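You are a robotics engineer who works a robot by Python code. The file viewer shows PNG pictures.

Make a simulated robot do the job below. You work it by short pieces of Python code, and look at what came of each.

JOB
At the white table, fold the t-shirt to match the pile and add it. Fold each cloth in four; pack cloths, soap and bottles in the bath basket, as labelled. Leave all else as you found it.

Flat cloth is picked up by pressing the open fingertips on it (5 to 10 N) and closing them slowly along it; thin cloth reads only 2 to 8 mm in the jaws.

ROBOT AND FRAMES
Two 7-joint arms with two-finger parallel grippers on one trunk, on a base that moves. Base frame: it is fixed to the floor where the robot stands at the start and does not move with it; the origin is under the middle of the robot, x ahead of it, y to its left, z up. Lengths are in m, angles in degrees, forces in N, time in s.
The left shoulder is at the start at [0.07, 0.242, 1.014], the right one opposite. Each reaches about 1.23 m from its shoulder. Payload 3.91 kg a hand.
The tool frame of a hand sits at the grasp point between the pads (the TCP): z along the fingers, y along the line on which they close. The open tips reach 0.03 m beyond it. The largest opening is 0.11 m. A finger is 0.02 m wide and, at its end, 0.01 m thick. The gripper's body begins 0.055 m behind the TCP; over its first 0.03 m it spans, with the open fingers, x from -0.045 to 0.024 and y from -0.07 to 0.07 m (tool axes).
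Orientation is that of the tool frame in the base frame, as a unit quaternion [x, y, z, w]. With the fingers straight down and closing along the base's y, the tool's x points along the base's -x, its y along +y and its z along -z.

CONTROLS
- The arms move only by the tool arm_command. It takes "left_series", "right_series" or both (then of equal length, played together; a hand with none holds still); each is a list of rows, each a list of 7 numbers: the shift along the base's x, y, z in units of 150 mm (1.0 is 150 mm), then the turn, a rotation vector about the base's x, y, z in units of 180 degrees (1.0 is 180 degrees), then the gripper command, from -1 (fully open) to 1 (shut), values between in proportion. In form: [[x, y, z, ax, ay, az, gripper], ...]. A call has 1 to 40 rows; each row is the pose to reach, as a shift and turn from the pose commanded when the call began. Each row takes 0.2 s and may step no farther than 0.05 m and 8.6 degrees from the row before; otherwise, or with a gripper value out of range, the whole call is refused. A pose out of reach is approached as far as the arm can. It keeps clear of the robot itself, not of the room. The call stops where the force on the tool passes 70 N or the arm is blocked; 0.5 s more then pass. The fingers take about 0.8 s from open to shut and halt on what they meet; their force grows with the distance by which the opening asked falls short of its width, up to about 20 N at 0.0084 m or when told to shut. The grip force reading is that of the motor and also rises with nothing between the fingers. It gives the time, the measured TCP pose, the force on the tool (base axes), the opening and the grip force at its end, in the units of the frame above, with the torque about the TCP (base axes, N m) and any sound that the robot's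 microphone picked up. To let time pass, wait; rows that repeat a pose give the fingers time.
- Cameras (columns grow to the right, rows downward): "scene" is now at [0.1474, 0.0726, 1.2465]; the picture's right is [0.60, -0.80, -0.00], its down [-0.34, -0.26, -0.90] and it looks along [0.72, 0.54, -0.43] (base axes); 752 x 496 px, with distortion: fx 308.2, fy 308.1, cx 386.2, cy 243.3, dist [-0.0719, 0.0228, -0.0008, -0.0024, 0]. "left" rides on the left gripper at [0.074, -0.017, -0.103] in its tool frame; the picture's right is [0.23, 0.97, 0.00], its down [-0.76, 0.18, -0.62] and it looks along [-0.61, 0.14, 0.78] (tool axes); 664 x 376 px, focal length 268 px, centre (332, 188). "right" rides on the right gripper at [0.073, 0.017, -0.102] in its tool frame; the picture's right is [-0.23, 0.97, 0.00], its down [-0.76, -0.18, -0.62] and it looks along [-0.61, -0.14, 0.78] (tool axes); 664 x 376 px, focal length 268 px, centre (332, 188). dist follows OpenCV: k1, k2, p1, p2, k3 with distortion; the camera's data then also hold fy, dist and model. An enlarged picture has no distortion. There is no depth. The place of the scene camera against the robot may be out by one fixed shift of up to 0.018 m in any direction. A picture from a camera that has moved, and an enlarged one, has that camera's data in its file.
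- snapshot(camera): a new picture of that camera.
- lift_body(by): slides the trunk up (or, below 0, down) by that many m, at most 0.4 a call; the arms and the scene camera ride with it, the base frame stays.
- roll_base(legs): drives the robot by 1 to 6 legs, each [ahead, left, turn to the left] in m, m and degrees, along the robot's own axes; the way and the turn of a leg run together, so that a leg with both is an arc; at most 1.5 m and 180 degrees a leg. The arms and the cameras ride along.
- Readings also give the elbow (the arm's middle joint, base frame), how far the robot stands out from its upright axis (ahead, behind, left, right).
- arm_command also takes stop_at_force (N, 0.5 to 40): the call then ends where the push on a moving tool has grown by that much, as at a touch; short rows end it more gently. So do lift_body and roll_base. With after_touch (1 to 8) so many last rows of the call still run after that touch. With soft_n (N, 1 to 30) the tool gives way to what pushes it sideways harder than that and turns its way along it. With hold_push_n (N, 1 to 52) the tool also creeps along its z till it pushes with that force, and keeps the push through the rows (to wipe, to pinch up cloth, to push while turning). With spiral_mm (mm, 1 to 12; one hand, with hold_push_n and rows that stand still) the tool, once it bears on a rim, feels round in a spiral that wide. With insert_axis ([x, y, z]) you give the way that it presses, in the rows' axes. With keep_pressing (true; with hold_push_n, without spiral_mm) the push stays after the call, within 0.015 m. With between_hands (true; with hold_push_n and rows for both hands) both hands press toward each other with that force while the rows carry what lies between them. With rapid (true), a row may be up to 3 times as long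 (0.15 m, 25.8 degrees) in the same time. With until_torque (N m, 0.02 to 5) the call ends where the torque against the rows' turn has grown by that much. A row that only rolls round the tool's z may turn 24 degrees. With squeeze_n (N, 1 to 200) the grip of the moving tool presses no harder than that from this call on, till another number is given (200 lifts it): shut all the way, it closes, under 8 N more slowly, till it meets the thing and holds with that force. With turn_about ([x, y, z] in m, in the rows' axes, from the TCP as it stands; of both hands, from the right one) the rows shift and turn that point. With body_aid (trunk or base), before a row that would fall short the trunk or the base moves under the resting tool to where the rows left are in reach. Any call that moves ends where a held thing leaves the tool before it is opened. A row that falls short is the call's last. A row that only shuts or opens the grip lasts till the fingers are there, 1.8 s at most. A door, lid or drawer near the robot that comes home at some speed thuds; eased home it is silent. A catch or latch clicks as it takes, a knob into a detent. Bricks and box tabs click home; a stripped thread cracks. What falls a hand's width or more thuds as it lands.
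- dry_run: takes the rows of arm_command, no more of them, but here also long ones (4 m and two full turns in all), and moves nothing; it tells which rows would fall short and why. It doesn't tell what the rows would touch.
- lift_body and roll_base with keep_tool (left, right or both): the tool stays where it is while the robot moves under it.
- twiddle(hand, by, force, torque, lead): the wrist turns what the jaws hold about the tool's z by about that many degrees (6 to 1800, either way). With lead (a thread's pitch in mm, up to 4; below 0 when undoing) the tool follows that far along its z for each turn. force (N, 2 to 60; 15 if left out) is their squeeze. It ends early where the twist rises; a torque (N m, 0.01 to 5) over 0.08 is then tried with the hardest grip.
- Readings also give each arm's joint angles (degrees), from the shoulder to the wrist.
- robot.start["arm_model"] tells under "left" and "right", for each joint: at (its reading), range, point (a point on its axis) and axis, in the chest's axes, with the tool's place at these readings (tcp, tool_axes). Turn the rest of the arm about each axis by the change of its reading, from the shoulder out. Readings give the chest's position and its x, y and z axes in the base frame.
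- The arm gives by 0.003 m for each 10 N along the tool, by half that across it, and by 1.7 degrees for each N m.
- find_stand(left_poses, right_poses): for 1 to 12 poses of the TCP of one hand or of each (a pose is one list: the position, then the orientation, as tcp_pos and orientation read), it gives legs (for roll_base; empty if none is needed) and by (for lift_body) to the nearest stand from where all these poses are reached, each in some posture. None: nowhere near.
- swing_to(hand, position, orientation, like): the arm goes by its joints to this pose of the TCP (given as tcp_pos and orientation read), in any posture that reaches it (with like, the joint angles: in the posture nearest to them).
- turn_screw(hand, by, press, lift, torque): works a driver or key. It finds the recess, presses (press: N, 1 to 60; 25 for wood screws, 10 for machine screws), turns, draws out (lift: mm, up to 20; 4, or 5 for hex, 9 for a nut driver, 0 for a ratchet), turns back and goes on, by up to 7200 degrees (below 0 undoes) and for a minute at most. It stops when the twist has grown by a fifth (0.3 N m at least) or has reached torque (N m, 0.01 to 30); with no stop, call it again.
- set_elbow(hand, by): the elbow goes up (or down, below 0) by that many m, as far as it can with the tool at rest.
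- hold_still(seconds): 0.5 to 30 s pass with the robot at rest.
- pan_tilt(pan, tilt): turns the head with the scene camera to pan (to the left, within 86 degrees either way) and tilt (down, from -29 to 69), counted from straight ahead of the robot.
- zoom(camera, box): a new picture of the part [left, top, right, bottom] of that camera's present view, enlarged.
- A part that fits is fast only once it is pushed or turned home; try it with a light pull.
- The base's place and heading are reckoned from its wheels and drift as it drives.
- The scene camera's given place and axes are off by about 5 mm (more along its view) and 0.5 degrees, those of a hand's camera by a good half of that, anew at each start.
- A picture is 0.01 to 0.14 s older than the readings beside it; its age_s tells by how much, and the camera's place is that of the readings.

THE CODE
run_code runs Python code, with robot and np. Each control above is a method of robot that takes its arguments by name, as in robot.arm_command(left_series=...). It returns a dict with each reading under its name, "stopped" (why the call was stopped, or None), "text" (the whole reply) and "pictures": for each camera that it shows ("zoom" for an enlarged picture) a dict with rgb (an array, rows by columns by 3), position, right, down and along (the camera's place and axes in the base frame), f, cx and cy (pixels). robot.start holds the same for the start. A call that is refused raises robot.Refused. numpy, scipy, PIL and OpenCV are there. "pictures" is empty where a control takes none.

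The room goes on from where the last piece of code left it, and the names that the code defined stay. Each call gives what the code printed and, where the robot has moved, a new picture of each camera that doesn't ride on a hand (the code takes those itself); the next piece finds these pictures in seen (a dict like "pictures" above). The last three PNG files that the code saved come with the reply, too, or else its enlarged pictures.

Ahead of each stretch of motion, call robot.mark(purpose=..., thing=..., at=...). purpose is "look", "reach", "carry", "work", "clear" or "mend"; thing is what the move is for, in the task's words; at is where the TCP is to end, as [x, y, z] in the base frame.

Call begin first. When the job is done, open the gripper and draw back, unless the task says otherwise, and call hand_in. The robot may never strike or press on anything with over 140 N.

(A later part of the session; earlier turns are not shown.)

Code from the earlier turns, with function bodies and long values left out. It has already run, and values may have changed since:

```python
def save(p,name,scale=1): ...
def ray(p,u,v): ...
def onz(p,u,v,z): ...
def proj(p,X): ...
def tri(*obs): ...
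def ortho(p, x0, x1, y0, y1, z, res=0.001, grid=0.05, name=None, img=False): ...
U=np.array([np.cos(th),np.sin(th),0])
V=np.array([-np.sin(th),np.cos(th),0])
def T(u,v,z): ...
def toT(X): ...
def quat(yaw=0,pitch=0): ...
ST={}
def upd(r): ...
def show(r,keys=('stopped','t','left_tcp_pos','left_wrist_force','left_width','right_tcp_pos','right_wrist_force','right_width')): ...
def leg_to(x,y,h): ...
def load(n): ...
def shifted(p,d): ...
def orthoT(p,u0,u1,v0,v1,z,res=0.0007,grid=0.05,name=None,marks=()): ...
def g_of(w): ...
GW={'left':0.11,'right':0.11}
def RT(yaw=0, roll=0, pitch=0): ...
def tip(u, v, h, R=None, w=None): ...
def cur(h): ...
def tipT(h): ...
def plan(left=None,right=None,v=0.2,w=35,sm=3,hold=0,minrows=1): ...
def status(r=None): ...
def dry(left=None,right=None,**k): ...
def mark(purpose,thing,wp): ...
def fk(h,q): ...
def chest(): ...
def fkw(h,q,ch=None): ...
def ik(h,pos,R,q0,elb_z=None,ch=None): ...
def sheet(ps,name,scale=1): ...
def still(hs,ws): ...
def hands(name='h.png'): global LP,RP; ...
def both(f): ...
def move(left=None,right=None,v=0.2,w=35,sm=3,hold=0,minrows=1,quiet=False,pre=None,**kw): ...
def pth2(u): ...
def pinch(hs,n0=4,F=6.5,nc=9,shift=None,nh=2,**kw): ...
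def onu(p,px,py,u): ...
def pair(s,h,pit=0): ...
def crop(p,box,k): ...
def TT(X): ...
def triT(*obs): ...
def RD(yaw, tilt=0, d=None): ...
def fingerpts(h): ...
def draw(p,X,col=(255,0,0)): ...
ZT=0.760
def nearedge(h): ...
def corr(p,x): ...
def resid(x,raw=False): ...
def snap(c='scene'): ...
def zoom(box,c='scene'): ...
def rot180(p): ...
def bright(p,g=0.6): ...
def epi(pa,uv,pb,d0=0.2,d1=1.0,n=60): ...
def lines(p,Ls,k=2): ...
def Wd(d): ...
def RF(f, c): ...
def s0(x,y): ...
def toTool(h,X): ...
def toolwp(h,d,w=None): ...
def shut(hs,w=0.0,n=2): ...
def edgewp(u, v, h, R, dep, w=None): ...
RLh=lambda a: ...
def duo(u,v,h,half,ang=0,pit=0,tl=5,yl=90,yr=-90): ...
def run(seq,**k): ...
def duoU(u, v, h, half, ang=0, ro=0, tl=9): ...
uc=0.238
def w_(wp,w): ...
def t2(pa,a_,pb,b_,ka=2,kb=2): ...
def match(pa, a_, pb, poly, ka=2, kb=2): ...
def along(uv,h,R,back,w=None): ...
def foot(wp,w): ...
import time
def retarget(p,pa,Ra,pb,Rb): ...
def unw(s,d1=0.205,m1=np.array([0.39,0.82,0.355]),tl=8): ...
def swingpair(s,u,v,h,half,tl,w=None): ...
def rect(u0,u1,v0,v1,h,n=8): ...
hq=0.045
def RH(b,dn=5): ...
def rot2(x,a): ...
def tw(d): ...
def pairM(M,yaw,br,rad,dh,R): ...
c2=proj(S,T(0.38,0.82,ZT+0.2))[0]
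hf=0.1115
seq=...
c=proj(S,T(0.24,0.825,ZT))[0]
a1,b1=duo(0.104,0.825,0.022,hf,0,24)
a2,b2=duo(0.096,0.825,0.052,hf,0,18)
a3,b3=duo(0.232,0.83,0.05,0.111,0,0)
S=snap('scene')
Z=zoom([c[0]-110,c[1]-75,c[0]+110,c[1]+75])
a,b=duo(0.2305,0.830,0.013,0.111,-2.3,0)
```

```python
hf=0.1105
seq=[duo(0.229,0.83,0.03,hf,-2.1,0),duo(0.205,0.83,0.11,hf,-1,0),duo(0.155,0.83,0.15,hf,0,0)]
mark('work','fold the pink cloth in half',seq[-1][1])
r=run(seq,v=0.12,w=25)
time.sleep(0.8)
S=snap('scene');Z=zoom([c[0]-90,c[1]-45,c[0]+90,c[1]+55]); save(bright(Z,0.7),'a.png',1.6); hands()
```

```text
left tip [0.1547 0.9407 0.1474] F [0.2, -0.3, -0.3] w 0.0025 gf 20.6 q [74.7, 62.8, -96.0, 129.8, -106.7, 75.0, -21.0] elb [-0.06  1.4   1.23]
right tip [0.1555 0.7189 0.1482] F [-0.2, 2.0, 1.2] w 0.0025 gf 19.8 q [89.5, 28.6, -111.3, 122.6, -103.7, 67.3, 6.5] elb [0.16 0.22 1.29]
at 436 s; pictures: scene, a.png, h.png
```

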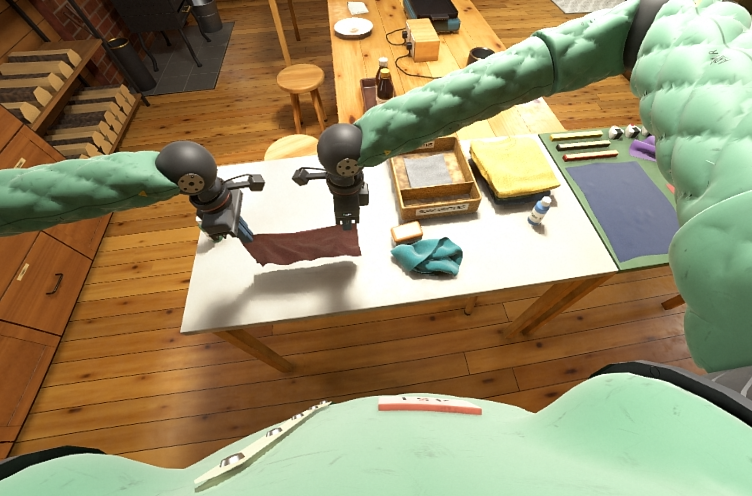

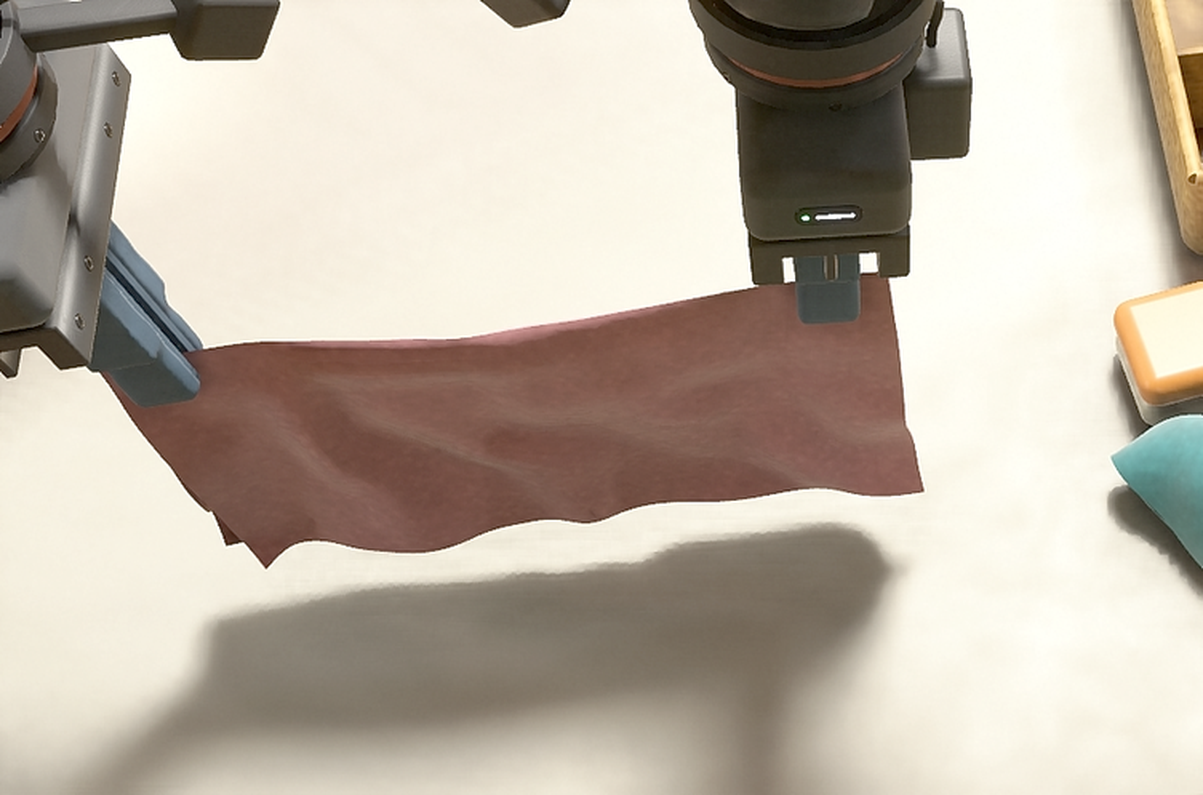

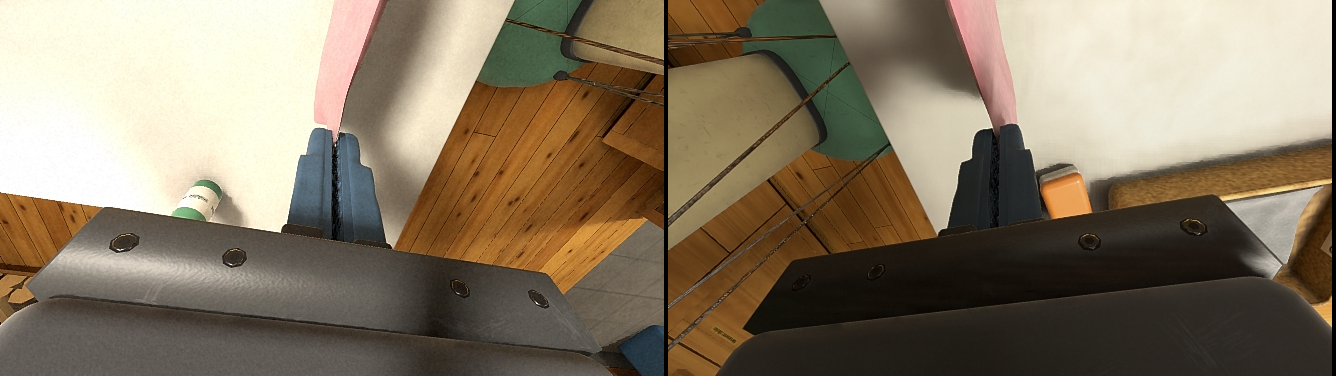

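```python
Z=zoom([330,225,380,280]); save(bright(Z,0.9),'a.png',1.5)
ZR=zoom([270,0,400,150],'right');ZL=zoom([270,0,400,150],'left');sheet([bright(ZL,1.3),bright(ZR,0.9)],'b.png')
```

```text
at 436 s; pictures: a.png, b.png
```

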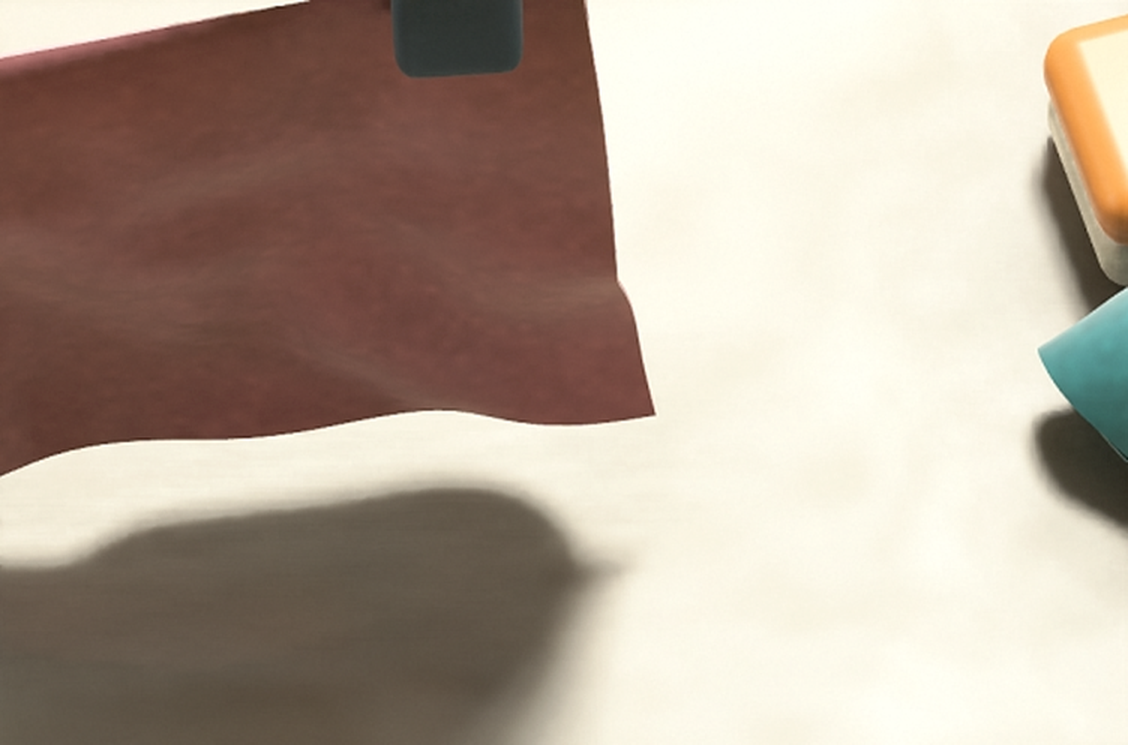

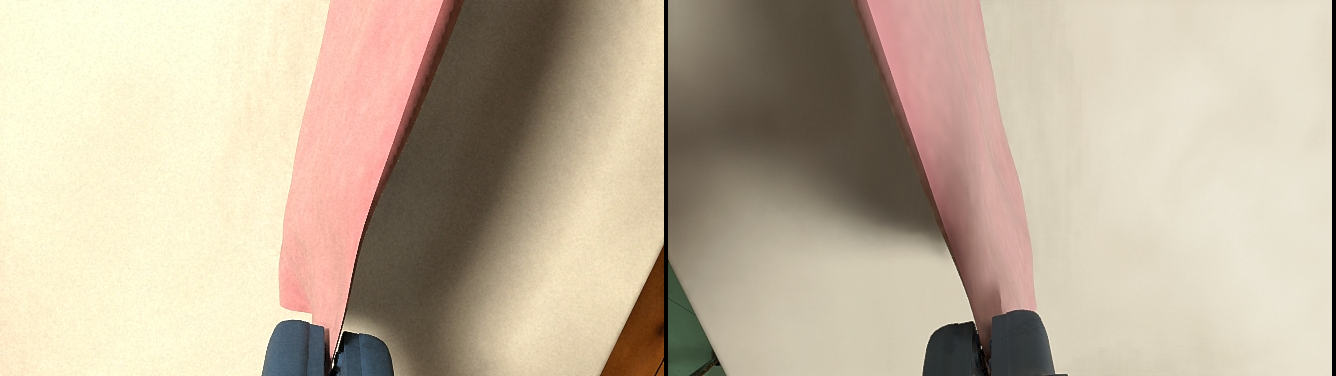

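```python
seq=[duo(0.158,0.83,0.122,hf,0,0),duo(0.188,0.83,0.10,hf,0,-4),duo(0.272,0.83,0.021,hf,0,-18),duo(0.295,0.83,0.007,hf,0,-24)]
mark('work','fold the pink cloth in half',seq[-1][1])
r=run(seq,v=0.1,w=25)
S=snap('scene');Z=zoom([c[0]-70,c[1]-40,c[0]+70,c[1]+40]); save(bright(Z,0.9),'a.png',1.6); hands()
Z2=zoom([335,230,375,265]); save(bright(Z2,1.2),'b.png',1.4)
```

```text
left tip [0.2943 0.9395 0.0075] F [0.0, -0.1, -0.9] w 0.0025 gf 19.4 q [69.6, 44.8, -97.2, 91.5, -84.7, 81.2, -43.8] elb [0.05 1.29 1.16]
right tip [0.2945 0.7201 0.0072] F [-0.2, 2.6, 2.1] w 0.0025 gf 20.0 q [76.7, 21.1, -107.9, 84.7, -76.2, 72.2, -30.5] elb [0.17 0.29 1.18]
at 439 s; pictures: scene, a.png, h.png, b.png
```

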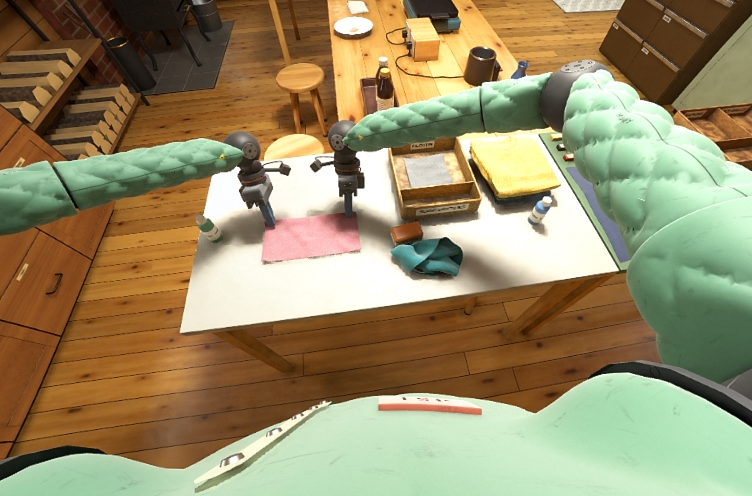

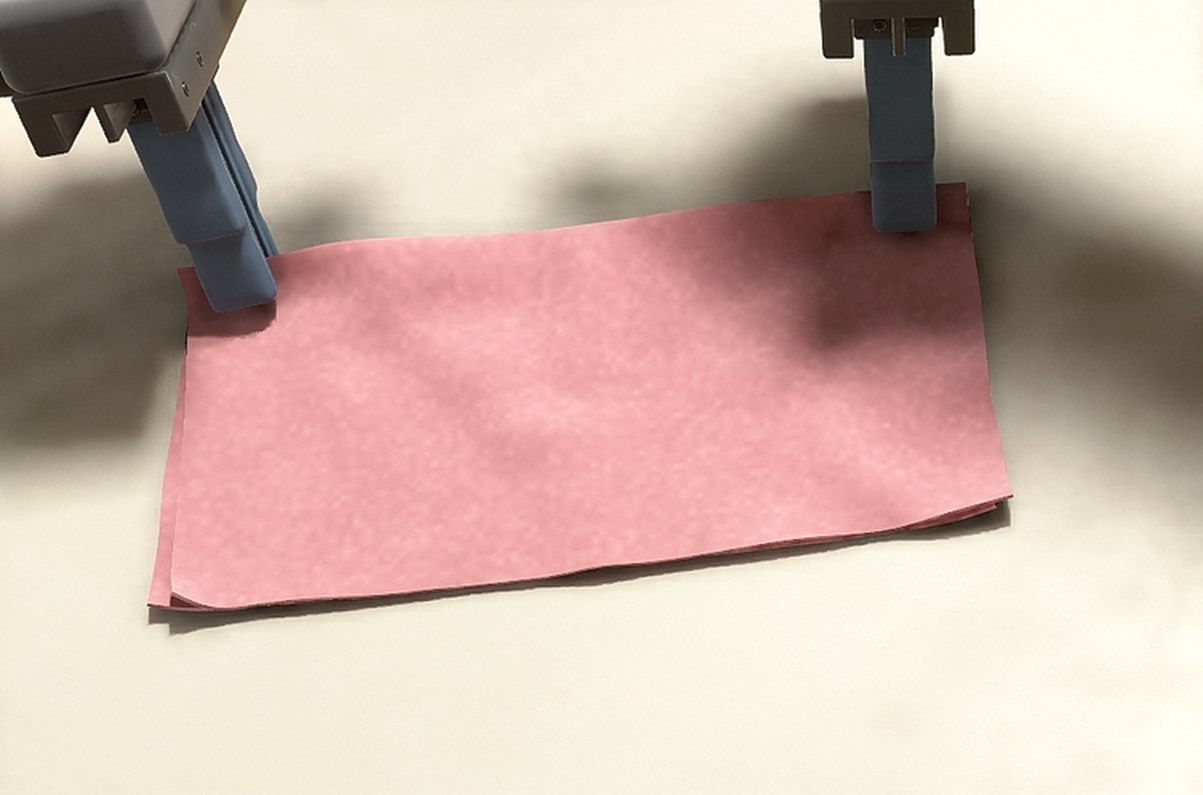

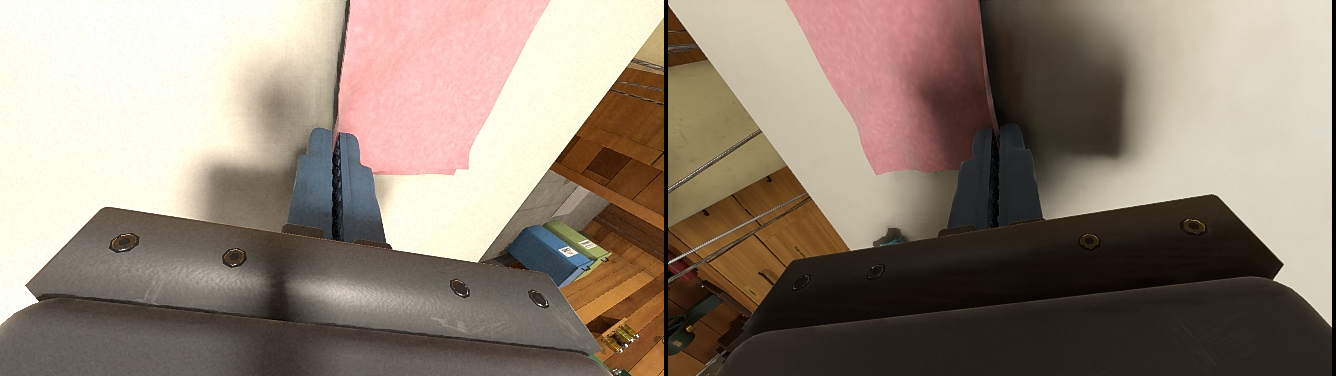

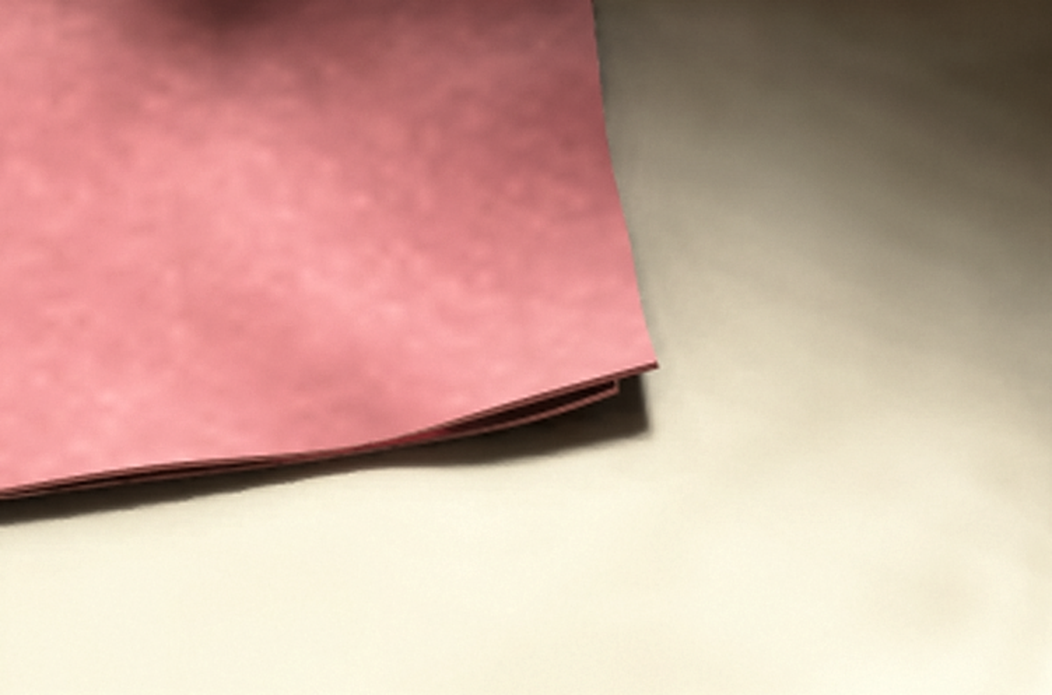

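```python
seq=[duo(0.306,0.83,0.02,hf,0,-24),duo(0.312,0.83,0.05,hf,0,-18),swingpair(0.3,0.28,0.83,0.07,0.108,7,0.03),swingpair(0.6,0.255,0.83,0.07,0.098,9,0.045),swingpair(0.85,0.243,0.83,0.06,0.075,9,0.056),swingpair(1.0,0.24,0.829,0.04,0.050,9,0.056)]
mark('reach','second mid-line of the pink cloth',seq[-1][1])
r=run(seq,v=[0.07,0.1,0.15,0.15,0.15,0.12],w=38,pre=0.016)
hands()
sheet([orthoT(LP,0.12,0.36,0.66,1.0,ZT+0.004,0.0005),orthoT(RP,0.12,0.36,0.66,1.0,ZT+0.004,0.0005)],'b.png')
```

```text
left tip [0.1898 0.8296 0.0398] F [-0.4, 0.1, -0.7] w 0.0544 gf 0.1 q [76.1, 44.1, -110.0, 122.3, -125.5, 71.0, -92.4] elb [0.07 1.29 1.2 ]
right tip [0.29   0.8289 0.0399] F [-0.6, 1.9, 1.7] w 0.0544 gf 0.2 q [83.4, 10.6, -112.9, 88.0, -87.1, 67.4, 76.3] elb [0.2  0.39 1.23]
at 444 s; pictures: scene, h.png, b.png
```

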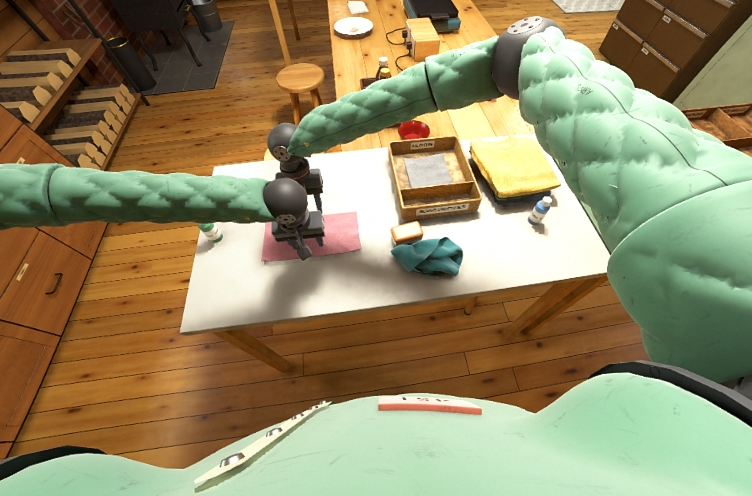

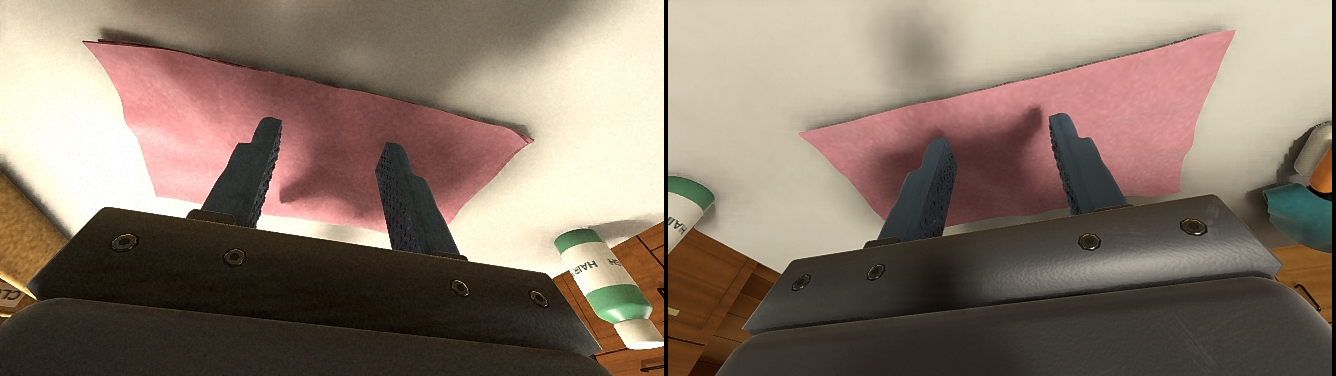

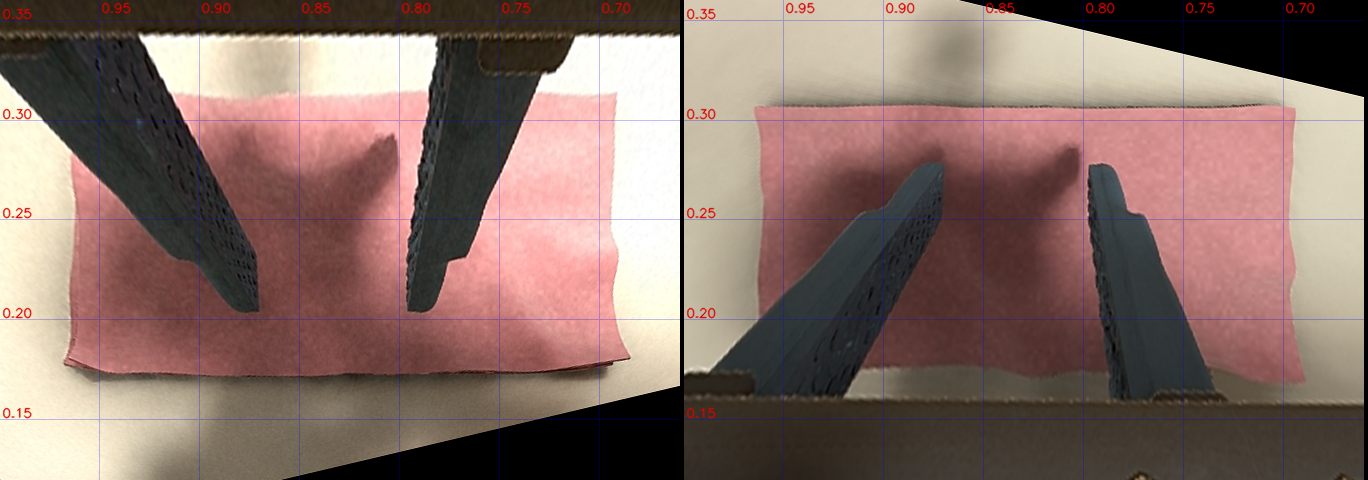

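```python
a,b=duoU(0.240,0.8285,0.014,0.048)
r=move(left=[a],right=[b],v=0.1,sm=2,quiet=True)
mark('work','pinch the second mid-line of the pink cloth',b)
r=pinch(['left','right'],n0=5,F=8,nc=11)
hands()
ZL=zoom([270,85,430,185],'left');ZR=zoom([250,80,410,180],'right');sheet([bright(ZL,0.6),bright(ZR,0.7)],'b.png')
sheet([orthoT(LP,0.12,0.36,0.66,1.0,ZT+0.004,0.0005),orthoT(RP,0.12,0.36,0.66,1.0,ZT+0.004,0.0005)],'a.png')
```

```text
left tip [0.1946 0.8278 0.0036] F [-0.6, 0.9, 8.3] w 0.0104 gf 19.4 q [73.4, 42.9, -110.5, 119.0, -127.6, 69.0, -92.7] elb [0.07 1.28 1.18]
right tip [0.2861 0.8288 0.0033] F [-0.1, 1.4, 8.1] w 0.0058 gf 3.5 q [81.0, 9.7, -114.1, 86.0, -89.0, 65.9, 76.0] elb [0.2  0.39 1.21]
at 454 s; pictures: scene, h.png, b.png, a.png
```

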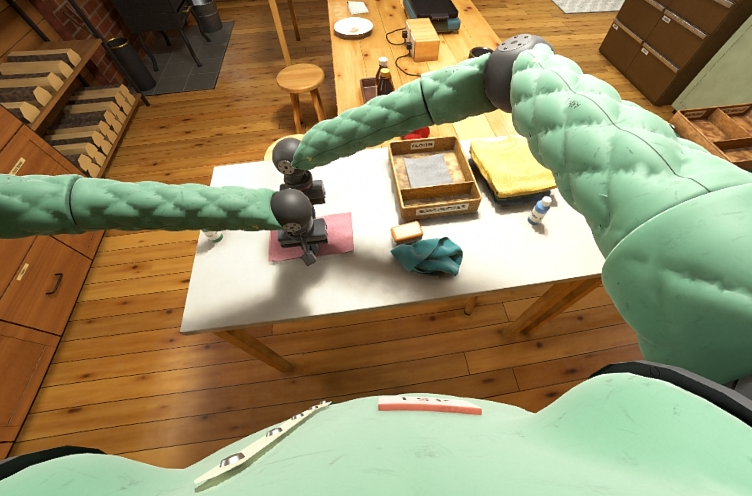

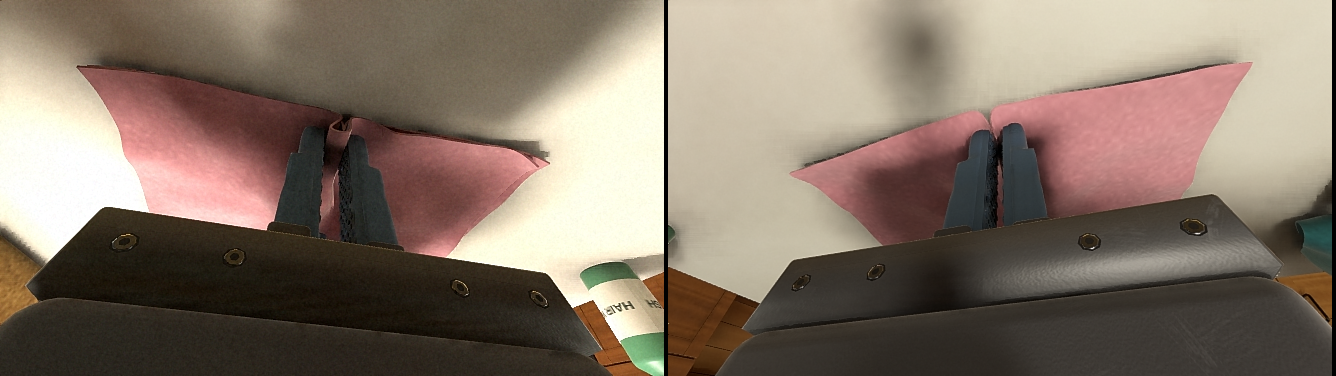

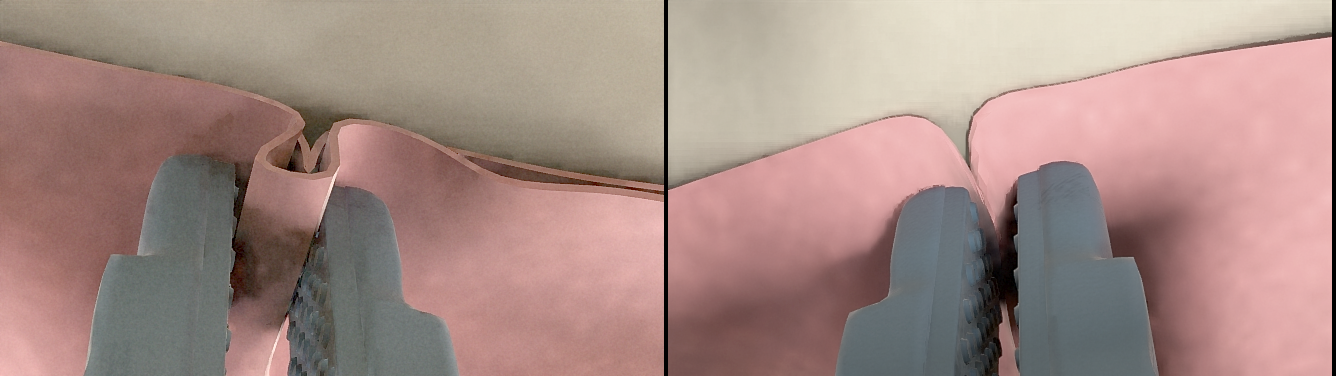

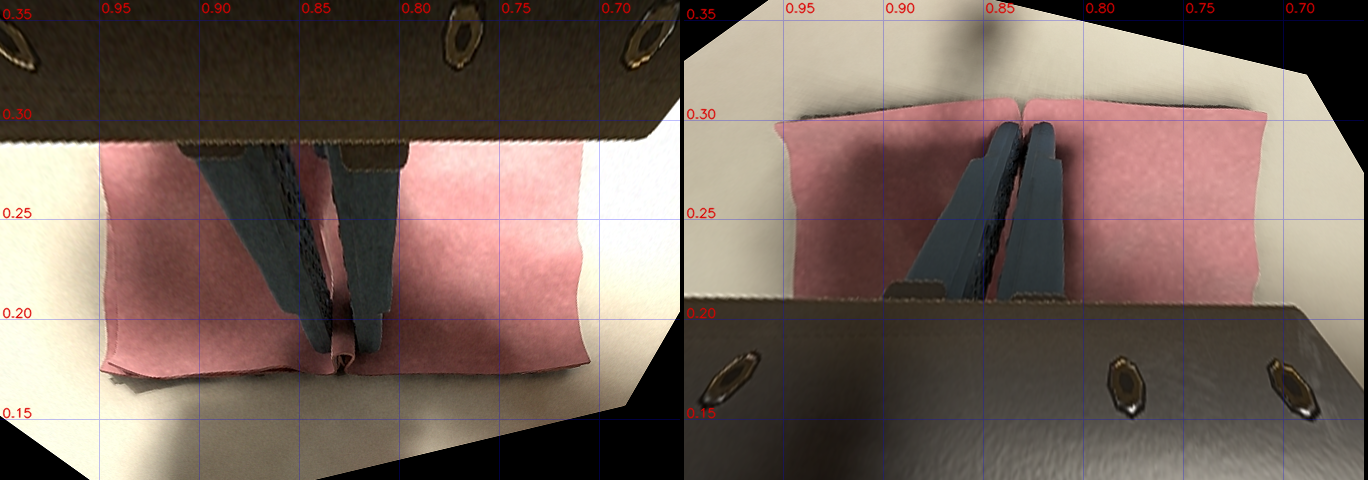

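```python
dv_=(V*0.0053+np.array([0,0,0.004]))/0.15
rowsL=[[0,0,0.004/0.15,0,0,0,g_of(0.014)],[*map(float,dv_),0,0,0,g_of(0.0215)],[*map(float,dv_),0,0,0,g_of(0.0215)]]
rowsR=[[0,0,0.001/0.15,0,0,0,g_of(0.0105)],[0,0,0.001/0.15,0,0,0,1.0],[0,0,0.001/0.15,0,0,0,1.0]]
r=upd(robot.arm_command(left_series=rowsL,right_series=rowsR));GW['left']=0.0215;status(r)
ZL0=zoom([270,85,430,185],'left')
r=pinch(['left'],n0=3,F=8,nc=4,shift=-V*0.0053,nh=1)
ZL=zoom([270,85,430,185],'left');ZR=zoom([250,80,410,180],'right');sheet([bright(ZL0,0.6),bright(ZL,0.6)],'b.png');save(bright(ZR,0.7),'a.png')
```

```text
left tip [0.1941 0.8332 0.0048] F [-0.4, -0.6, -0.2] w 0.0216 gf 0.0 q [73.5, 43.6, -110.5, 119.5, -127.9, 68.8, -92.9] elb [0.06 1.29 1.18]
right tip [0.2862 0.8291 0.0032] F [0.3, 2.2, 5.1] w 0.0032 gf 19.7 q [81.0, 9.7, -114.1, 86.1, -89.0, 65.9, 76.1] elb [0.2  0.39 1.21]
left tip [0.1948 0.8286 0.0035] F [-0.7, 2.1, 8.8] w 0.0104 gf 19.7 q [73.3, 43.1, -110.4, 119.1, -127.9, 68.9, -92.7] elb [0.07 1.28 1.18]
right tip [0.2861 0.829  0.0032] F [0.6, 2.3, 5.9] w 0.0032 gf 19.6 q [81.0, 9.7, -114.1, 86.0, -89.0, 65.9, 76.1] elb [0.2  0.39 1.21]
at 457 s; pictures: scene, b.png, a.png
```

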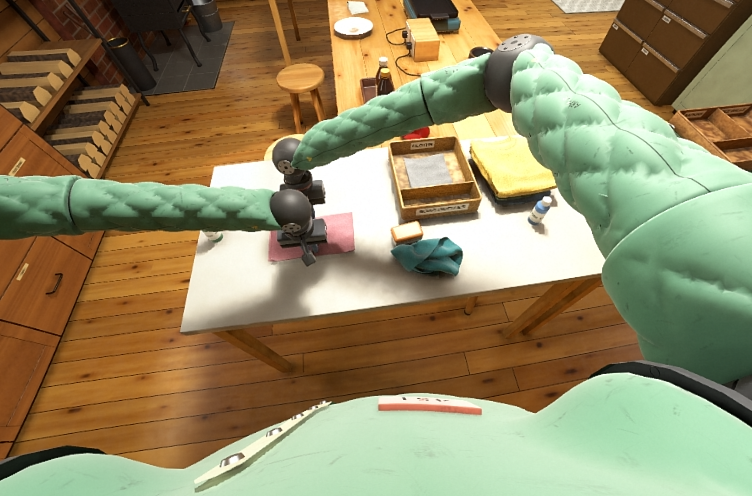

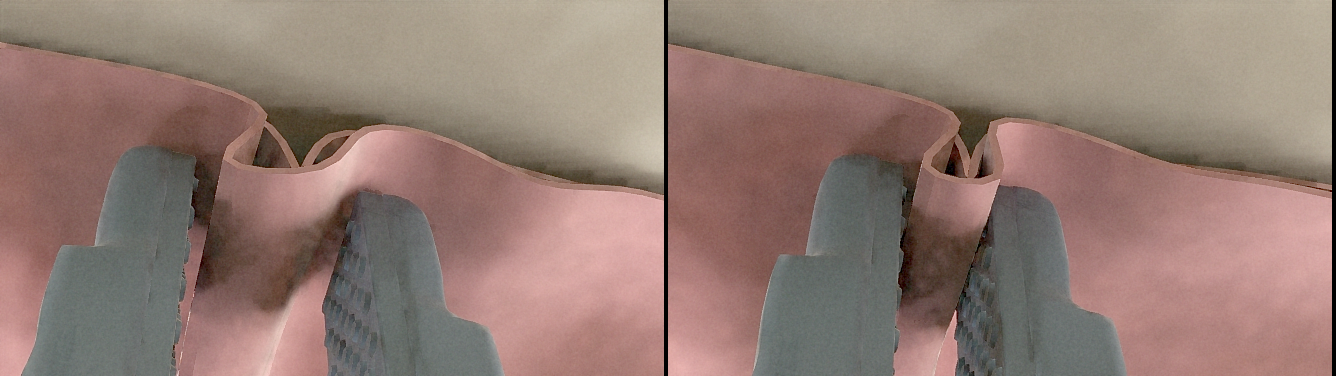

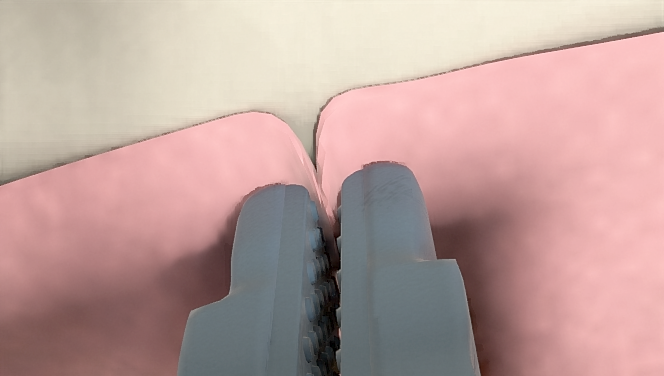

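```python
d1=(np.array([0,0,0.005]))/0.15; d2=(U*0.018+np.array([0,0,0.005]))/0.15
rowsL=[[*map(float,d1),0,0,0,g_of(0.018)],[*map(float,(d1+d2)/2),0,0,0,g_of(0.021)],[*map(float,d2),0,0,0,g_of(0.021)],[*map(float,d2),0,0,0,g_of(0.021)]]
r=upd(robot.arm_command(left_series=rowsL));GW['left']=0.021;status(r)
ZL0=zoom([260,70,440,230],'left');save(bright(ZL0,0.6),'b.png',1.8)
```

```text
left tip [0.2129 0.8284 0.0056] F [-0.7, -0.4, -0.4] w 0.0205 gf 0.1 q [73.8, 42.7, -109.8, 117.4, -126.4, 68.3, -94.4] elb [0.07 1.28 1.18]
right tip [0.2861 0.829  0.0032] F [0.2, 2.7, 5.9] w 0.0032 gf 20.0 q [81.0, 9.7, -114.1, 86.2, -89.0, 65.9, 76.1] elb [0.2  0.39 1.21]
at 458 s; pictures: scene, b.png
```

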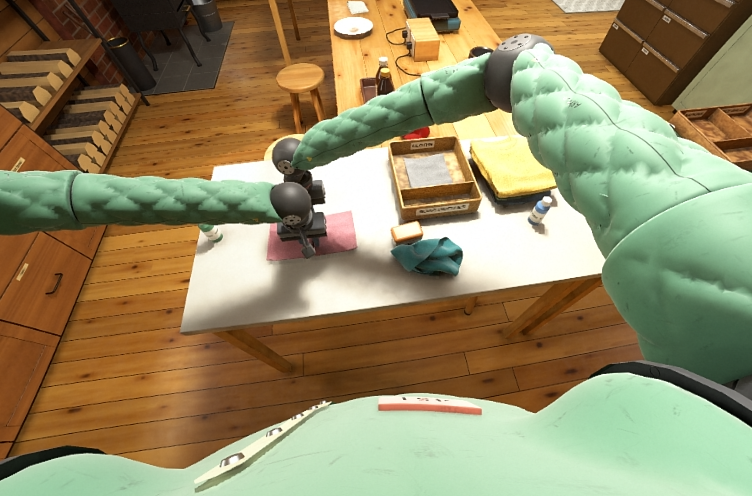

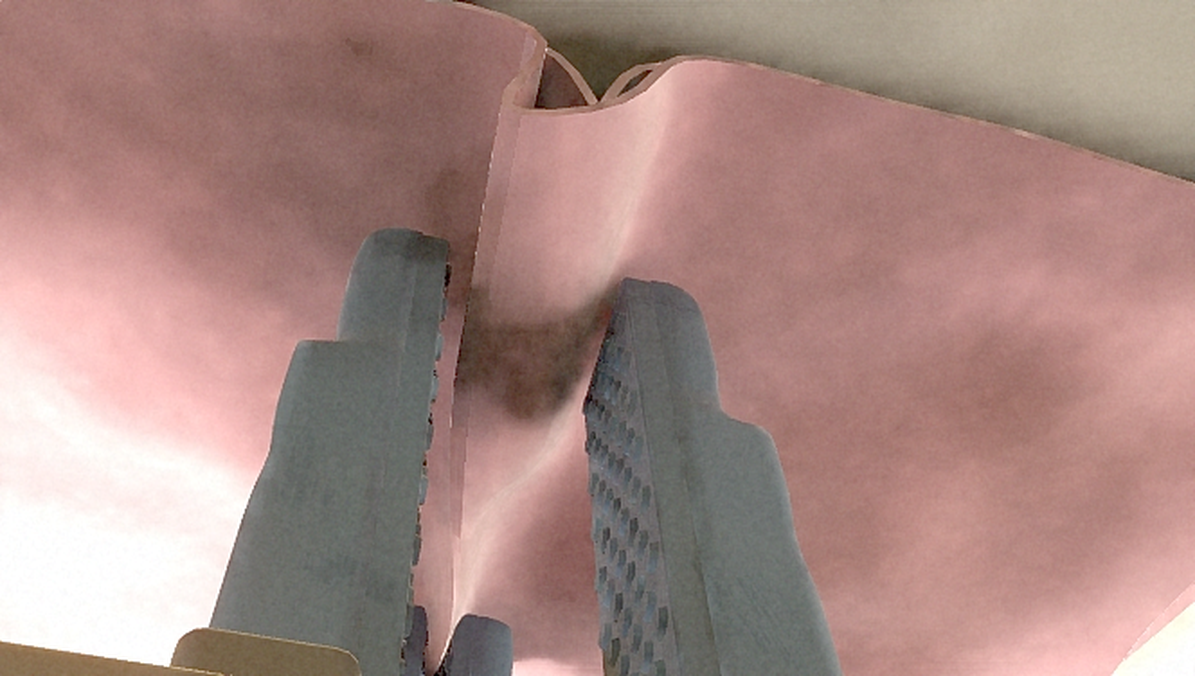

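```python
d2=(-V*0.0048+np.array([0,0,0.0015]))/0.15
r=upd(robot.arm_command(left_series=[[*map(float,d2),0,0,0,g_of(0.031)]]*2));GW['left']=0.031
r=pinch(['left'],n0=3,F=8,nc=6,shift=V*0.0048,nh=1)
ZL=zoom([260,70,440,230],'left');save(bright(ZL,0.6),'b.png',1.8);hands()
```

```text
left tip [0.2138 0.827  0.0031] F [0.0, -1.3, 8.1] w 0.0047 gf 2.3 q [73.5, 42.6, -109.6, 117.1, -126.8, 68.0, -94.5] elb [0.07 1.28 1.18]
right tip [0.2861 0.829  0.0032] F [0.0, 2.6, 5.5] w 0.0032 gf 19.4 q [81.0, 9.7, -114.1, 86.0, -89.0, 65.9, 76.1] elb [0.2  0.39 1.21]
at 467 s; pictures: scene, b.png, h.png
```

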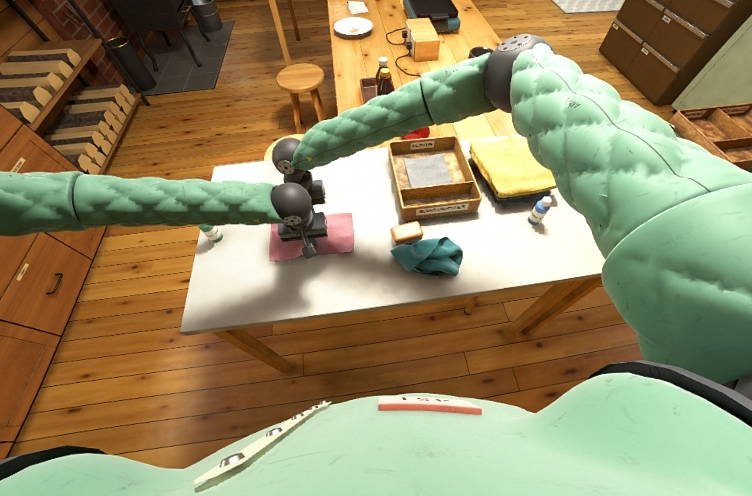

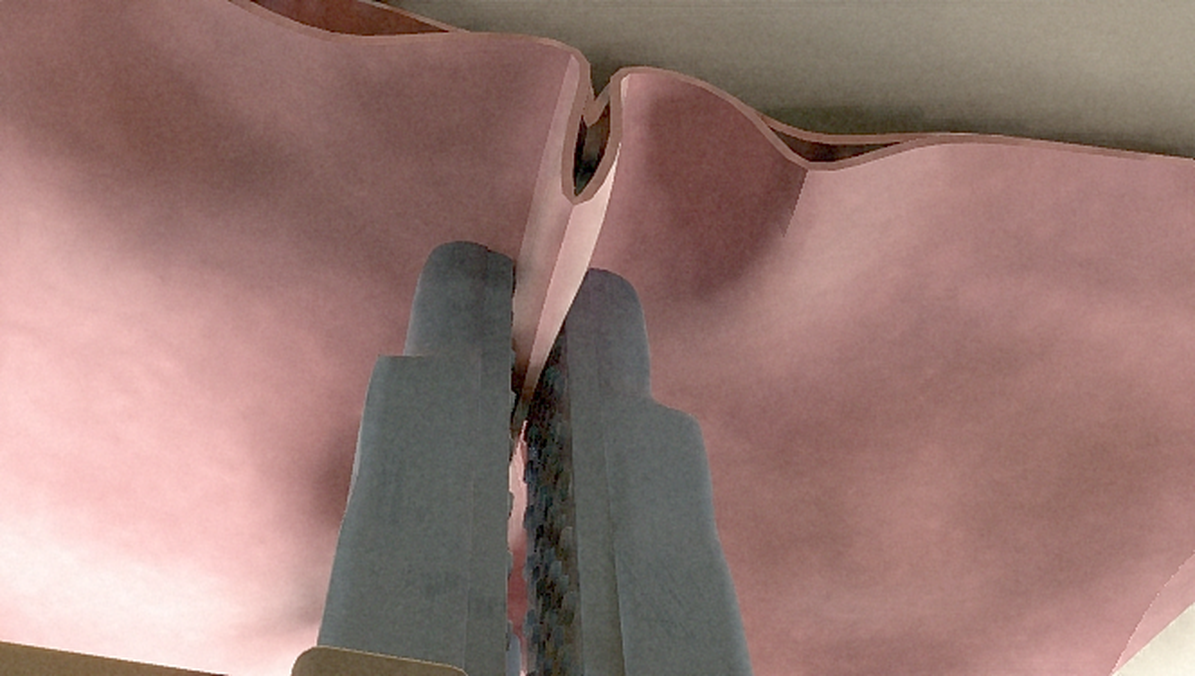

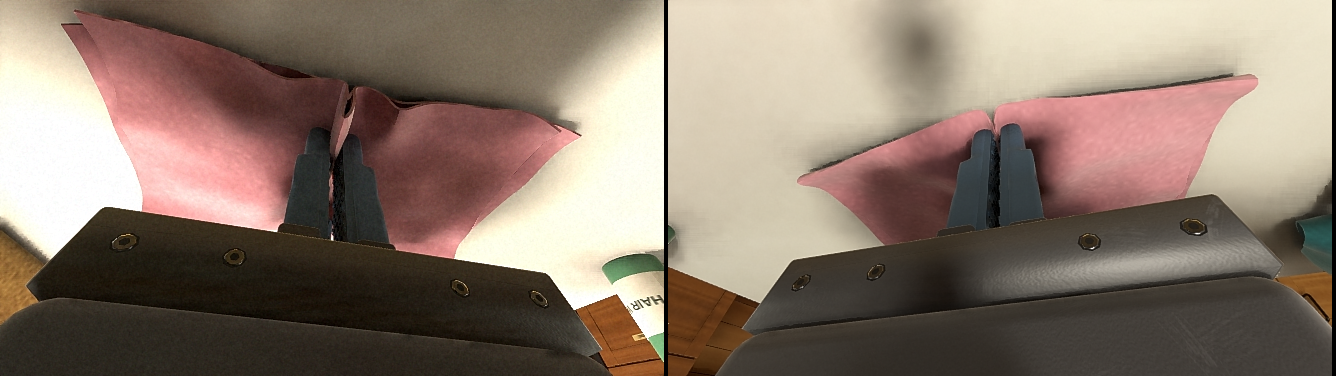

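```python
dz=0.0005/0.15
r=upd(robot.arm_command(left_series=[[0,0,dz,0,0,0,g_of(0.009)],[0,0,dz,0,0,0,1.0],[0,0,dz,0,0,0,1.0]]));status(r)
ZL0=zoom([270,60,430,190],'left')
assert ST['left_finger_force']>15
uc=0.25;hq=0.0365
mark('carry','pink cloth, folded in four, to the basket',duoU(0.428,0.514,0.025,hq)[1])
r=run([duoU(uc,0.828,0.02,hq),duoU(uc,0.826,0.055,hq)],v=[0.05,0.08],w=25)
time.sleep(0.5)
ZL=zoom([270,60,430,190],'left');sheet([bright(ZL0,0.6),bright(ZL,0.6)],'b.png');hands()
S=snap('scene');c2=proj(S,T(0.22,0.828,ZT+0.03))[0];Z=zoom([c2[0]-50,c2[1]-35,c2[0]+50,c2[1]+35]); save(bright(Z,0.7),'a.png',1.3)
```

```text
left tip [0.2139 0.8289 0.0031] F [0.0, -0.9, 5.8] w 0.0032 gf 13.9 q [73.5, 42.7, -109.7, 117.1, -126.7, 68.2, -94.6] elb [0.07 1.28 1.18]
right tip [0.286  0.829  0.0032] F [-0.4, 2.6, 6.1] w 0.0032 gf 19.9 q [81.0, 9.7, -114.1, 86.1, -89.0, 65.9, 76.1] elb [0.2  0.39 1.21]
Traceback (most recent call last):
  File "code174", line 4, in <module>
    assert ST['left_finger_force']>15
           ^^^^^^^^^^^^^^^^^^^^^^^^^^
AssertionError
at 468 s; pictures: scene, 611_zoom.png
```

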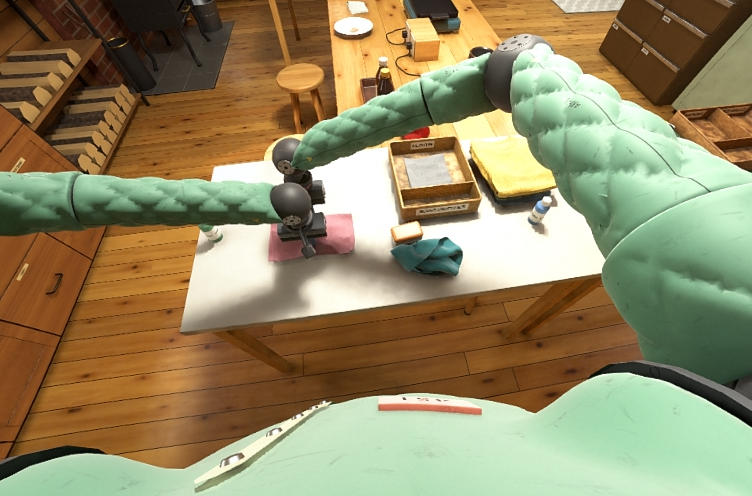

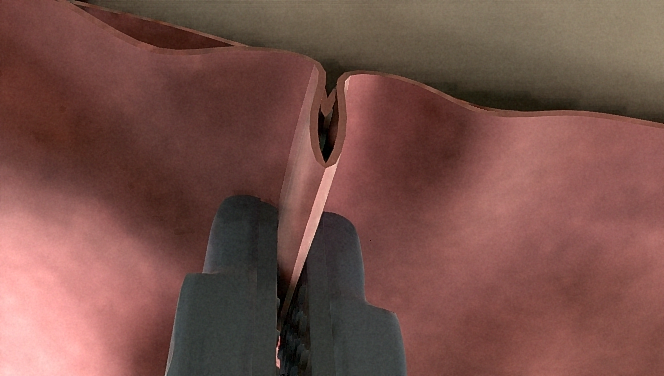

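```python
uc=0.25;hq=0.0365
mark('carry','pink cloth, folded in four, to the basket',duoU(0.428,0.514,0.025,hq)[1])
r=run([duoU(uc,0.829,0.02,hq),duoU(uc,0.828,0.055,hq)],v=[0.05,0.08],w=25)
time.sleep(0.5)
ZL=zoom([270,30,430,190],'left');ZR=zoom([250,30,410,190],'right');sheet([bright(ZL,0.6),bright(ZR,0.7)],'b.png');hands()
S=snap('scene');c2=proj(S,T(0.22,0.828,ZT+0.03))[0];Z=zoom([c2[0]-50,c2[1]-35,c2[0]+50,c2[1]+35]); save(bright(Z,0.7),'a.png',1.3)
```

```text
left tip [0.2136 0.8279 0.0526] F [0.2, -0.2, -0.3] w 0.0032 gf 13.9 q [76.5, 44.0, -107.9, 120.6, -123.4, 71.3, -94.7] elb [0.07 1.29 1.2 ]
right tip [0.2866 0.8273 0.0547] F [-1.0, 2.1, 2.1] w 0.0032 gf 20.2 q [84.0, 11.4, -112.1, 89.7, -87.3, 68.1, 77.1] elb [0.2  0.38 1.24]
at 471 s; pictures: scene, b.png, h.png, a.png
```

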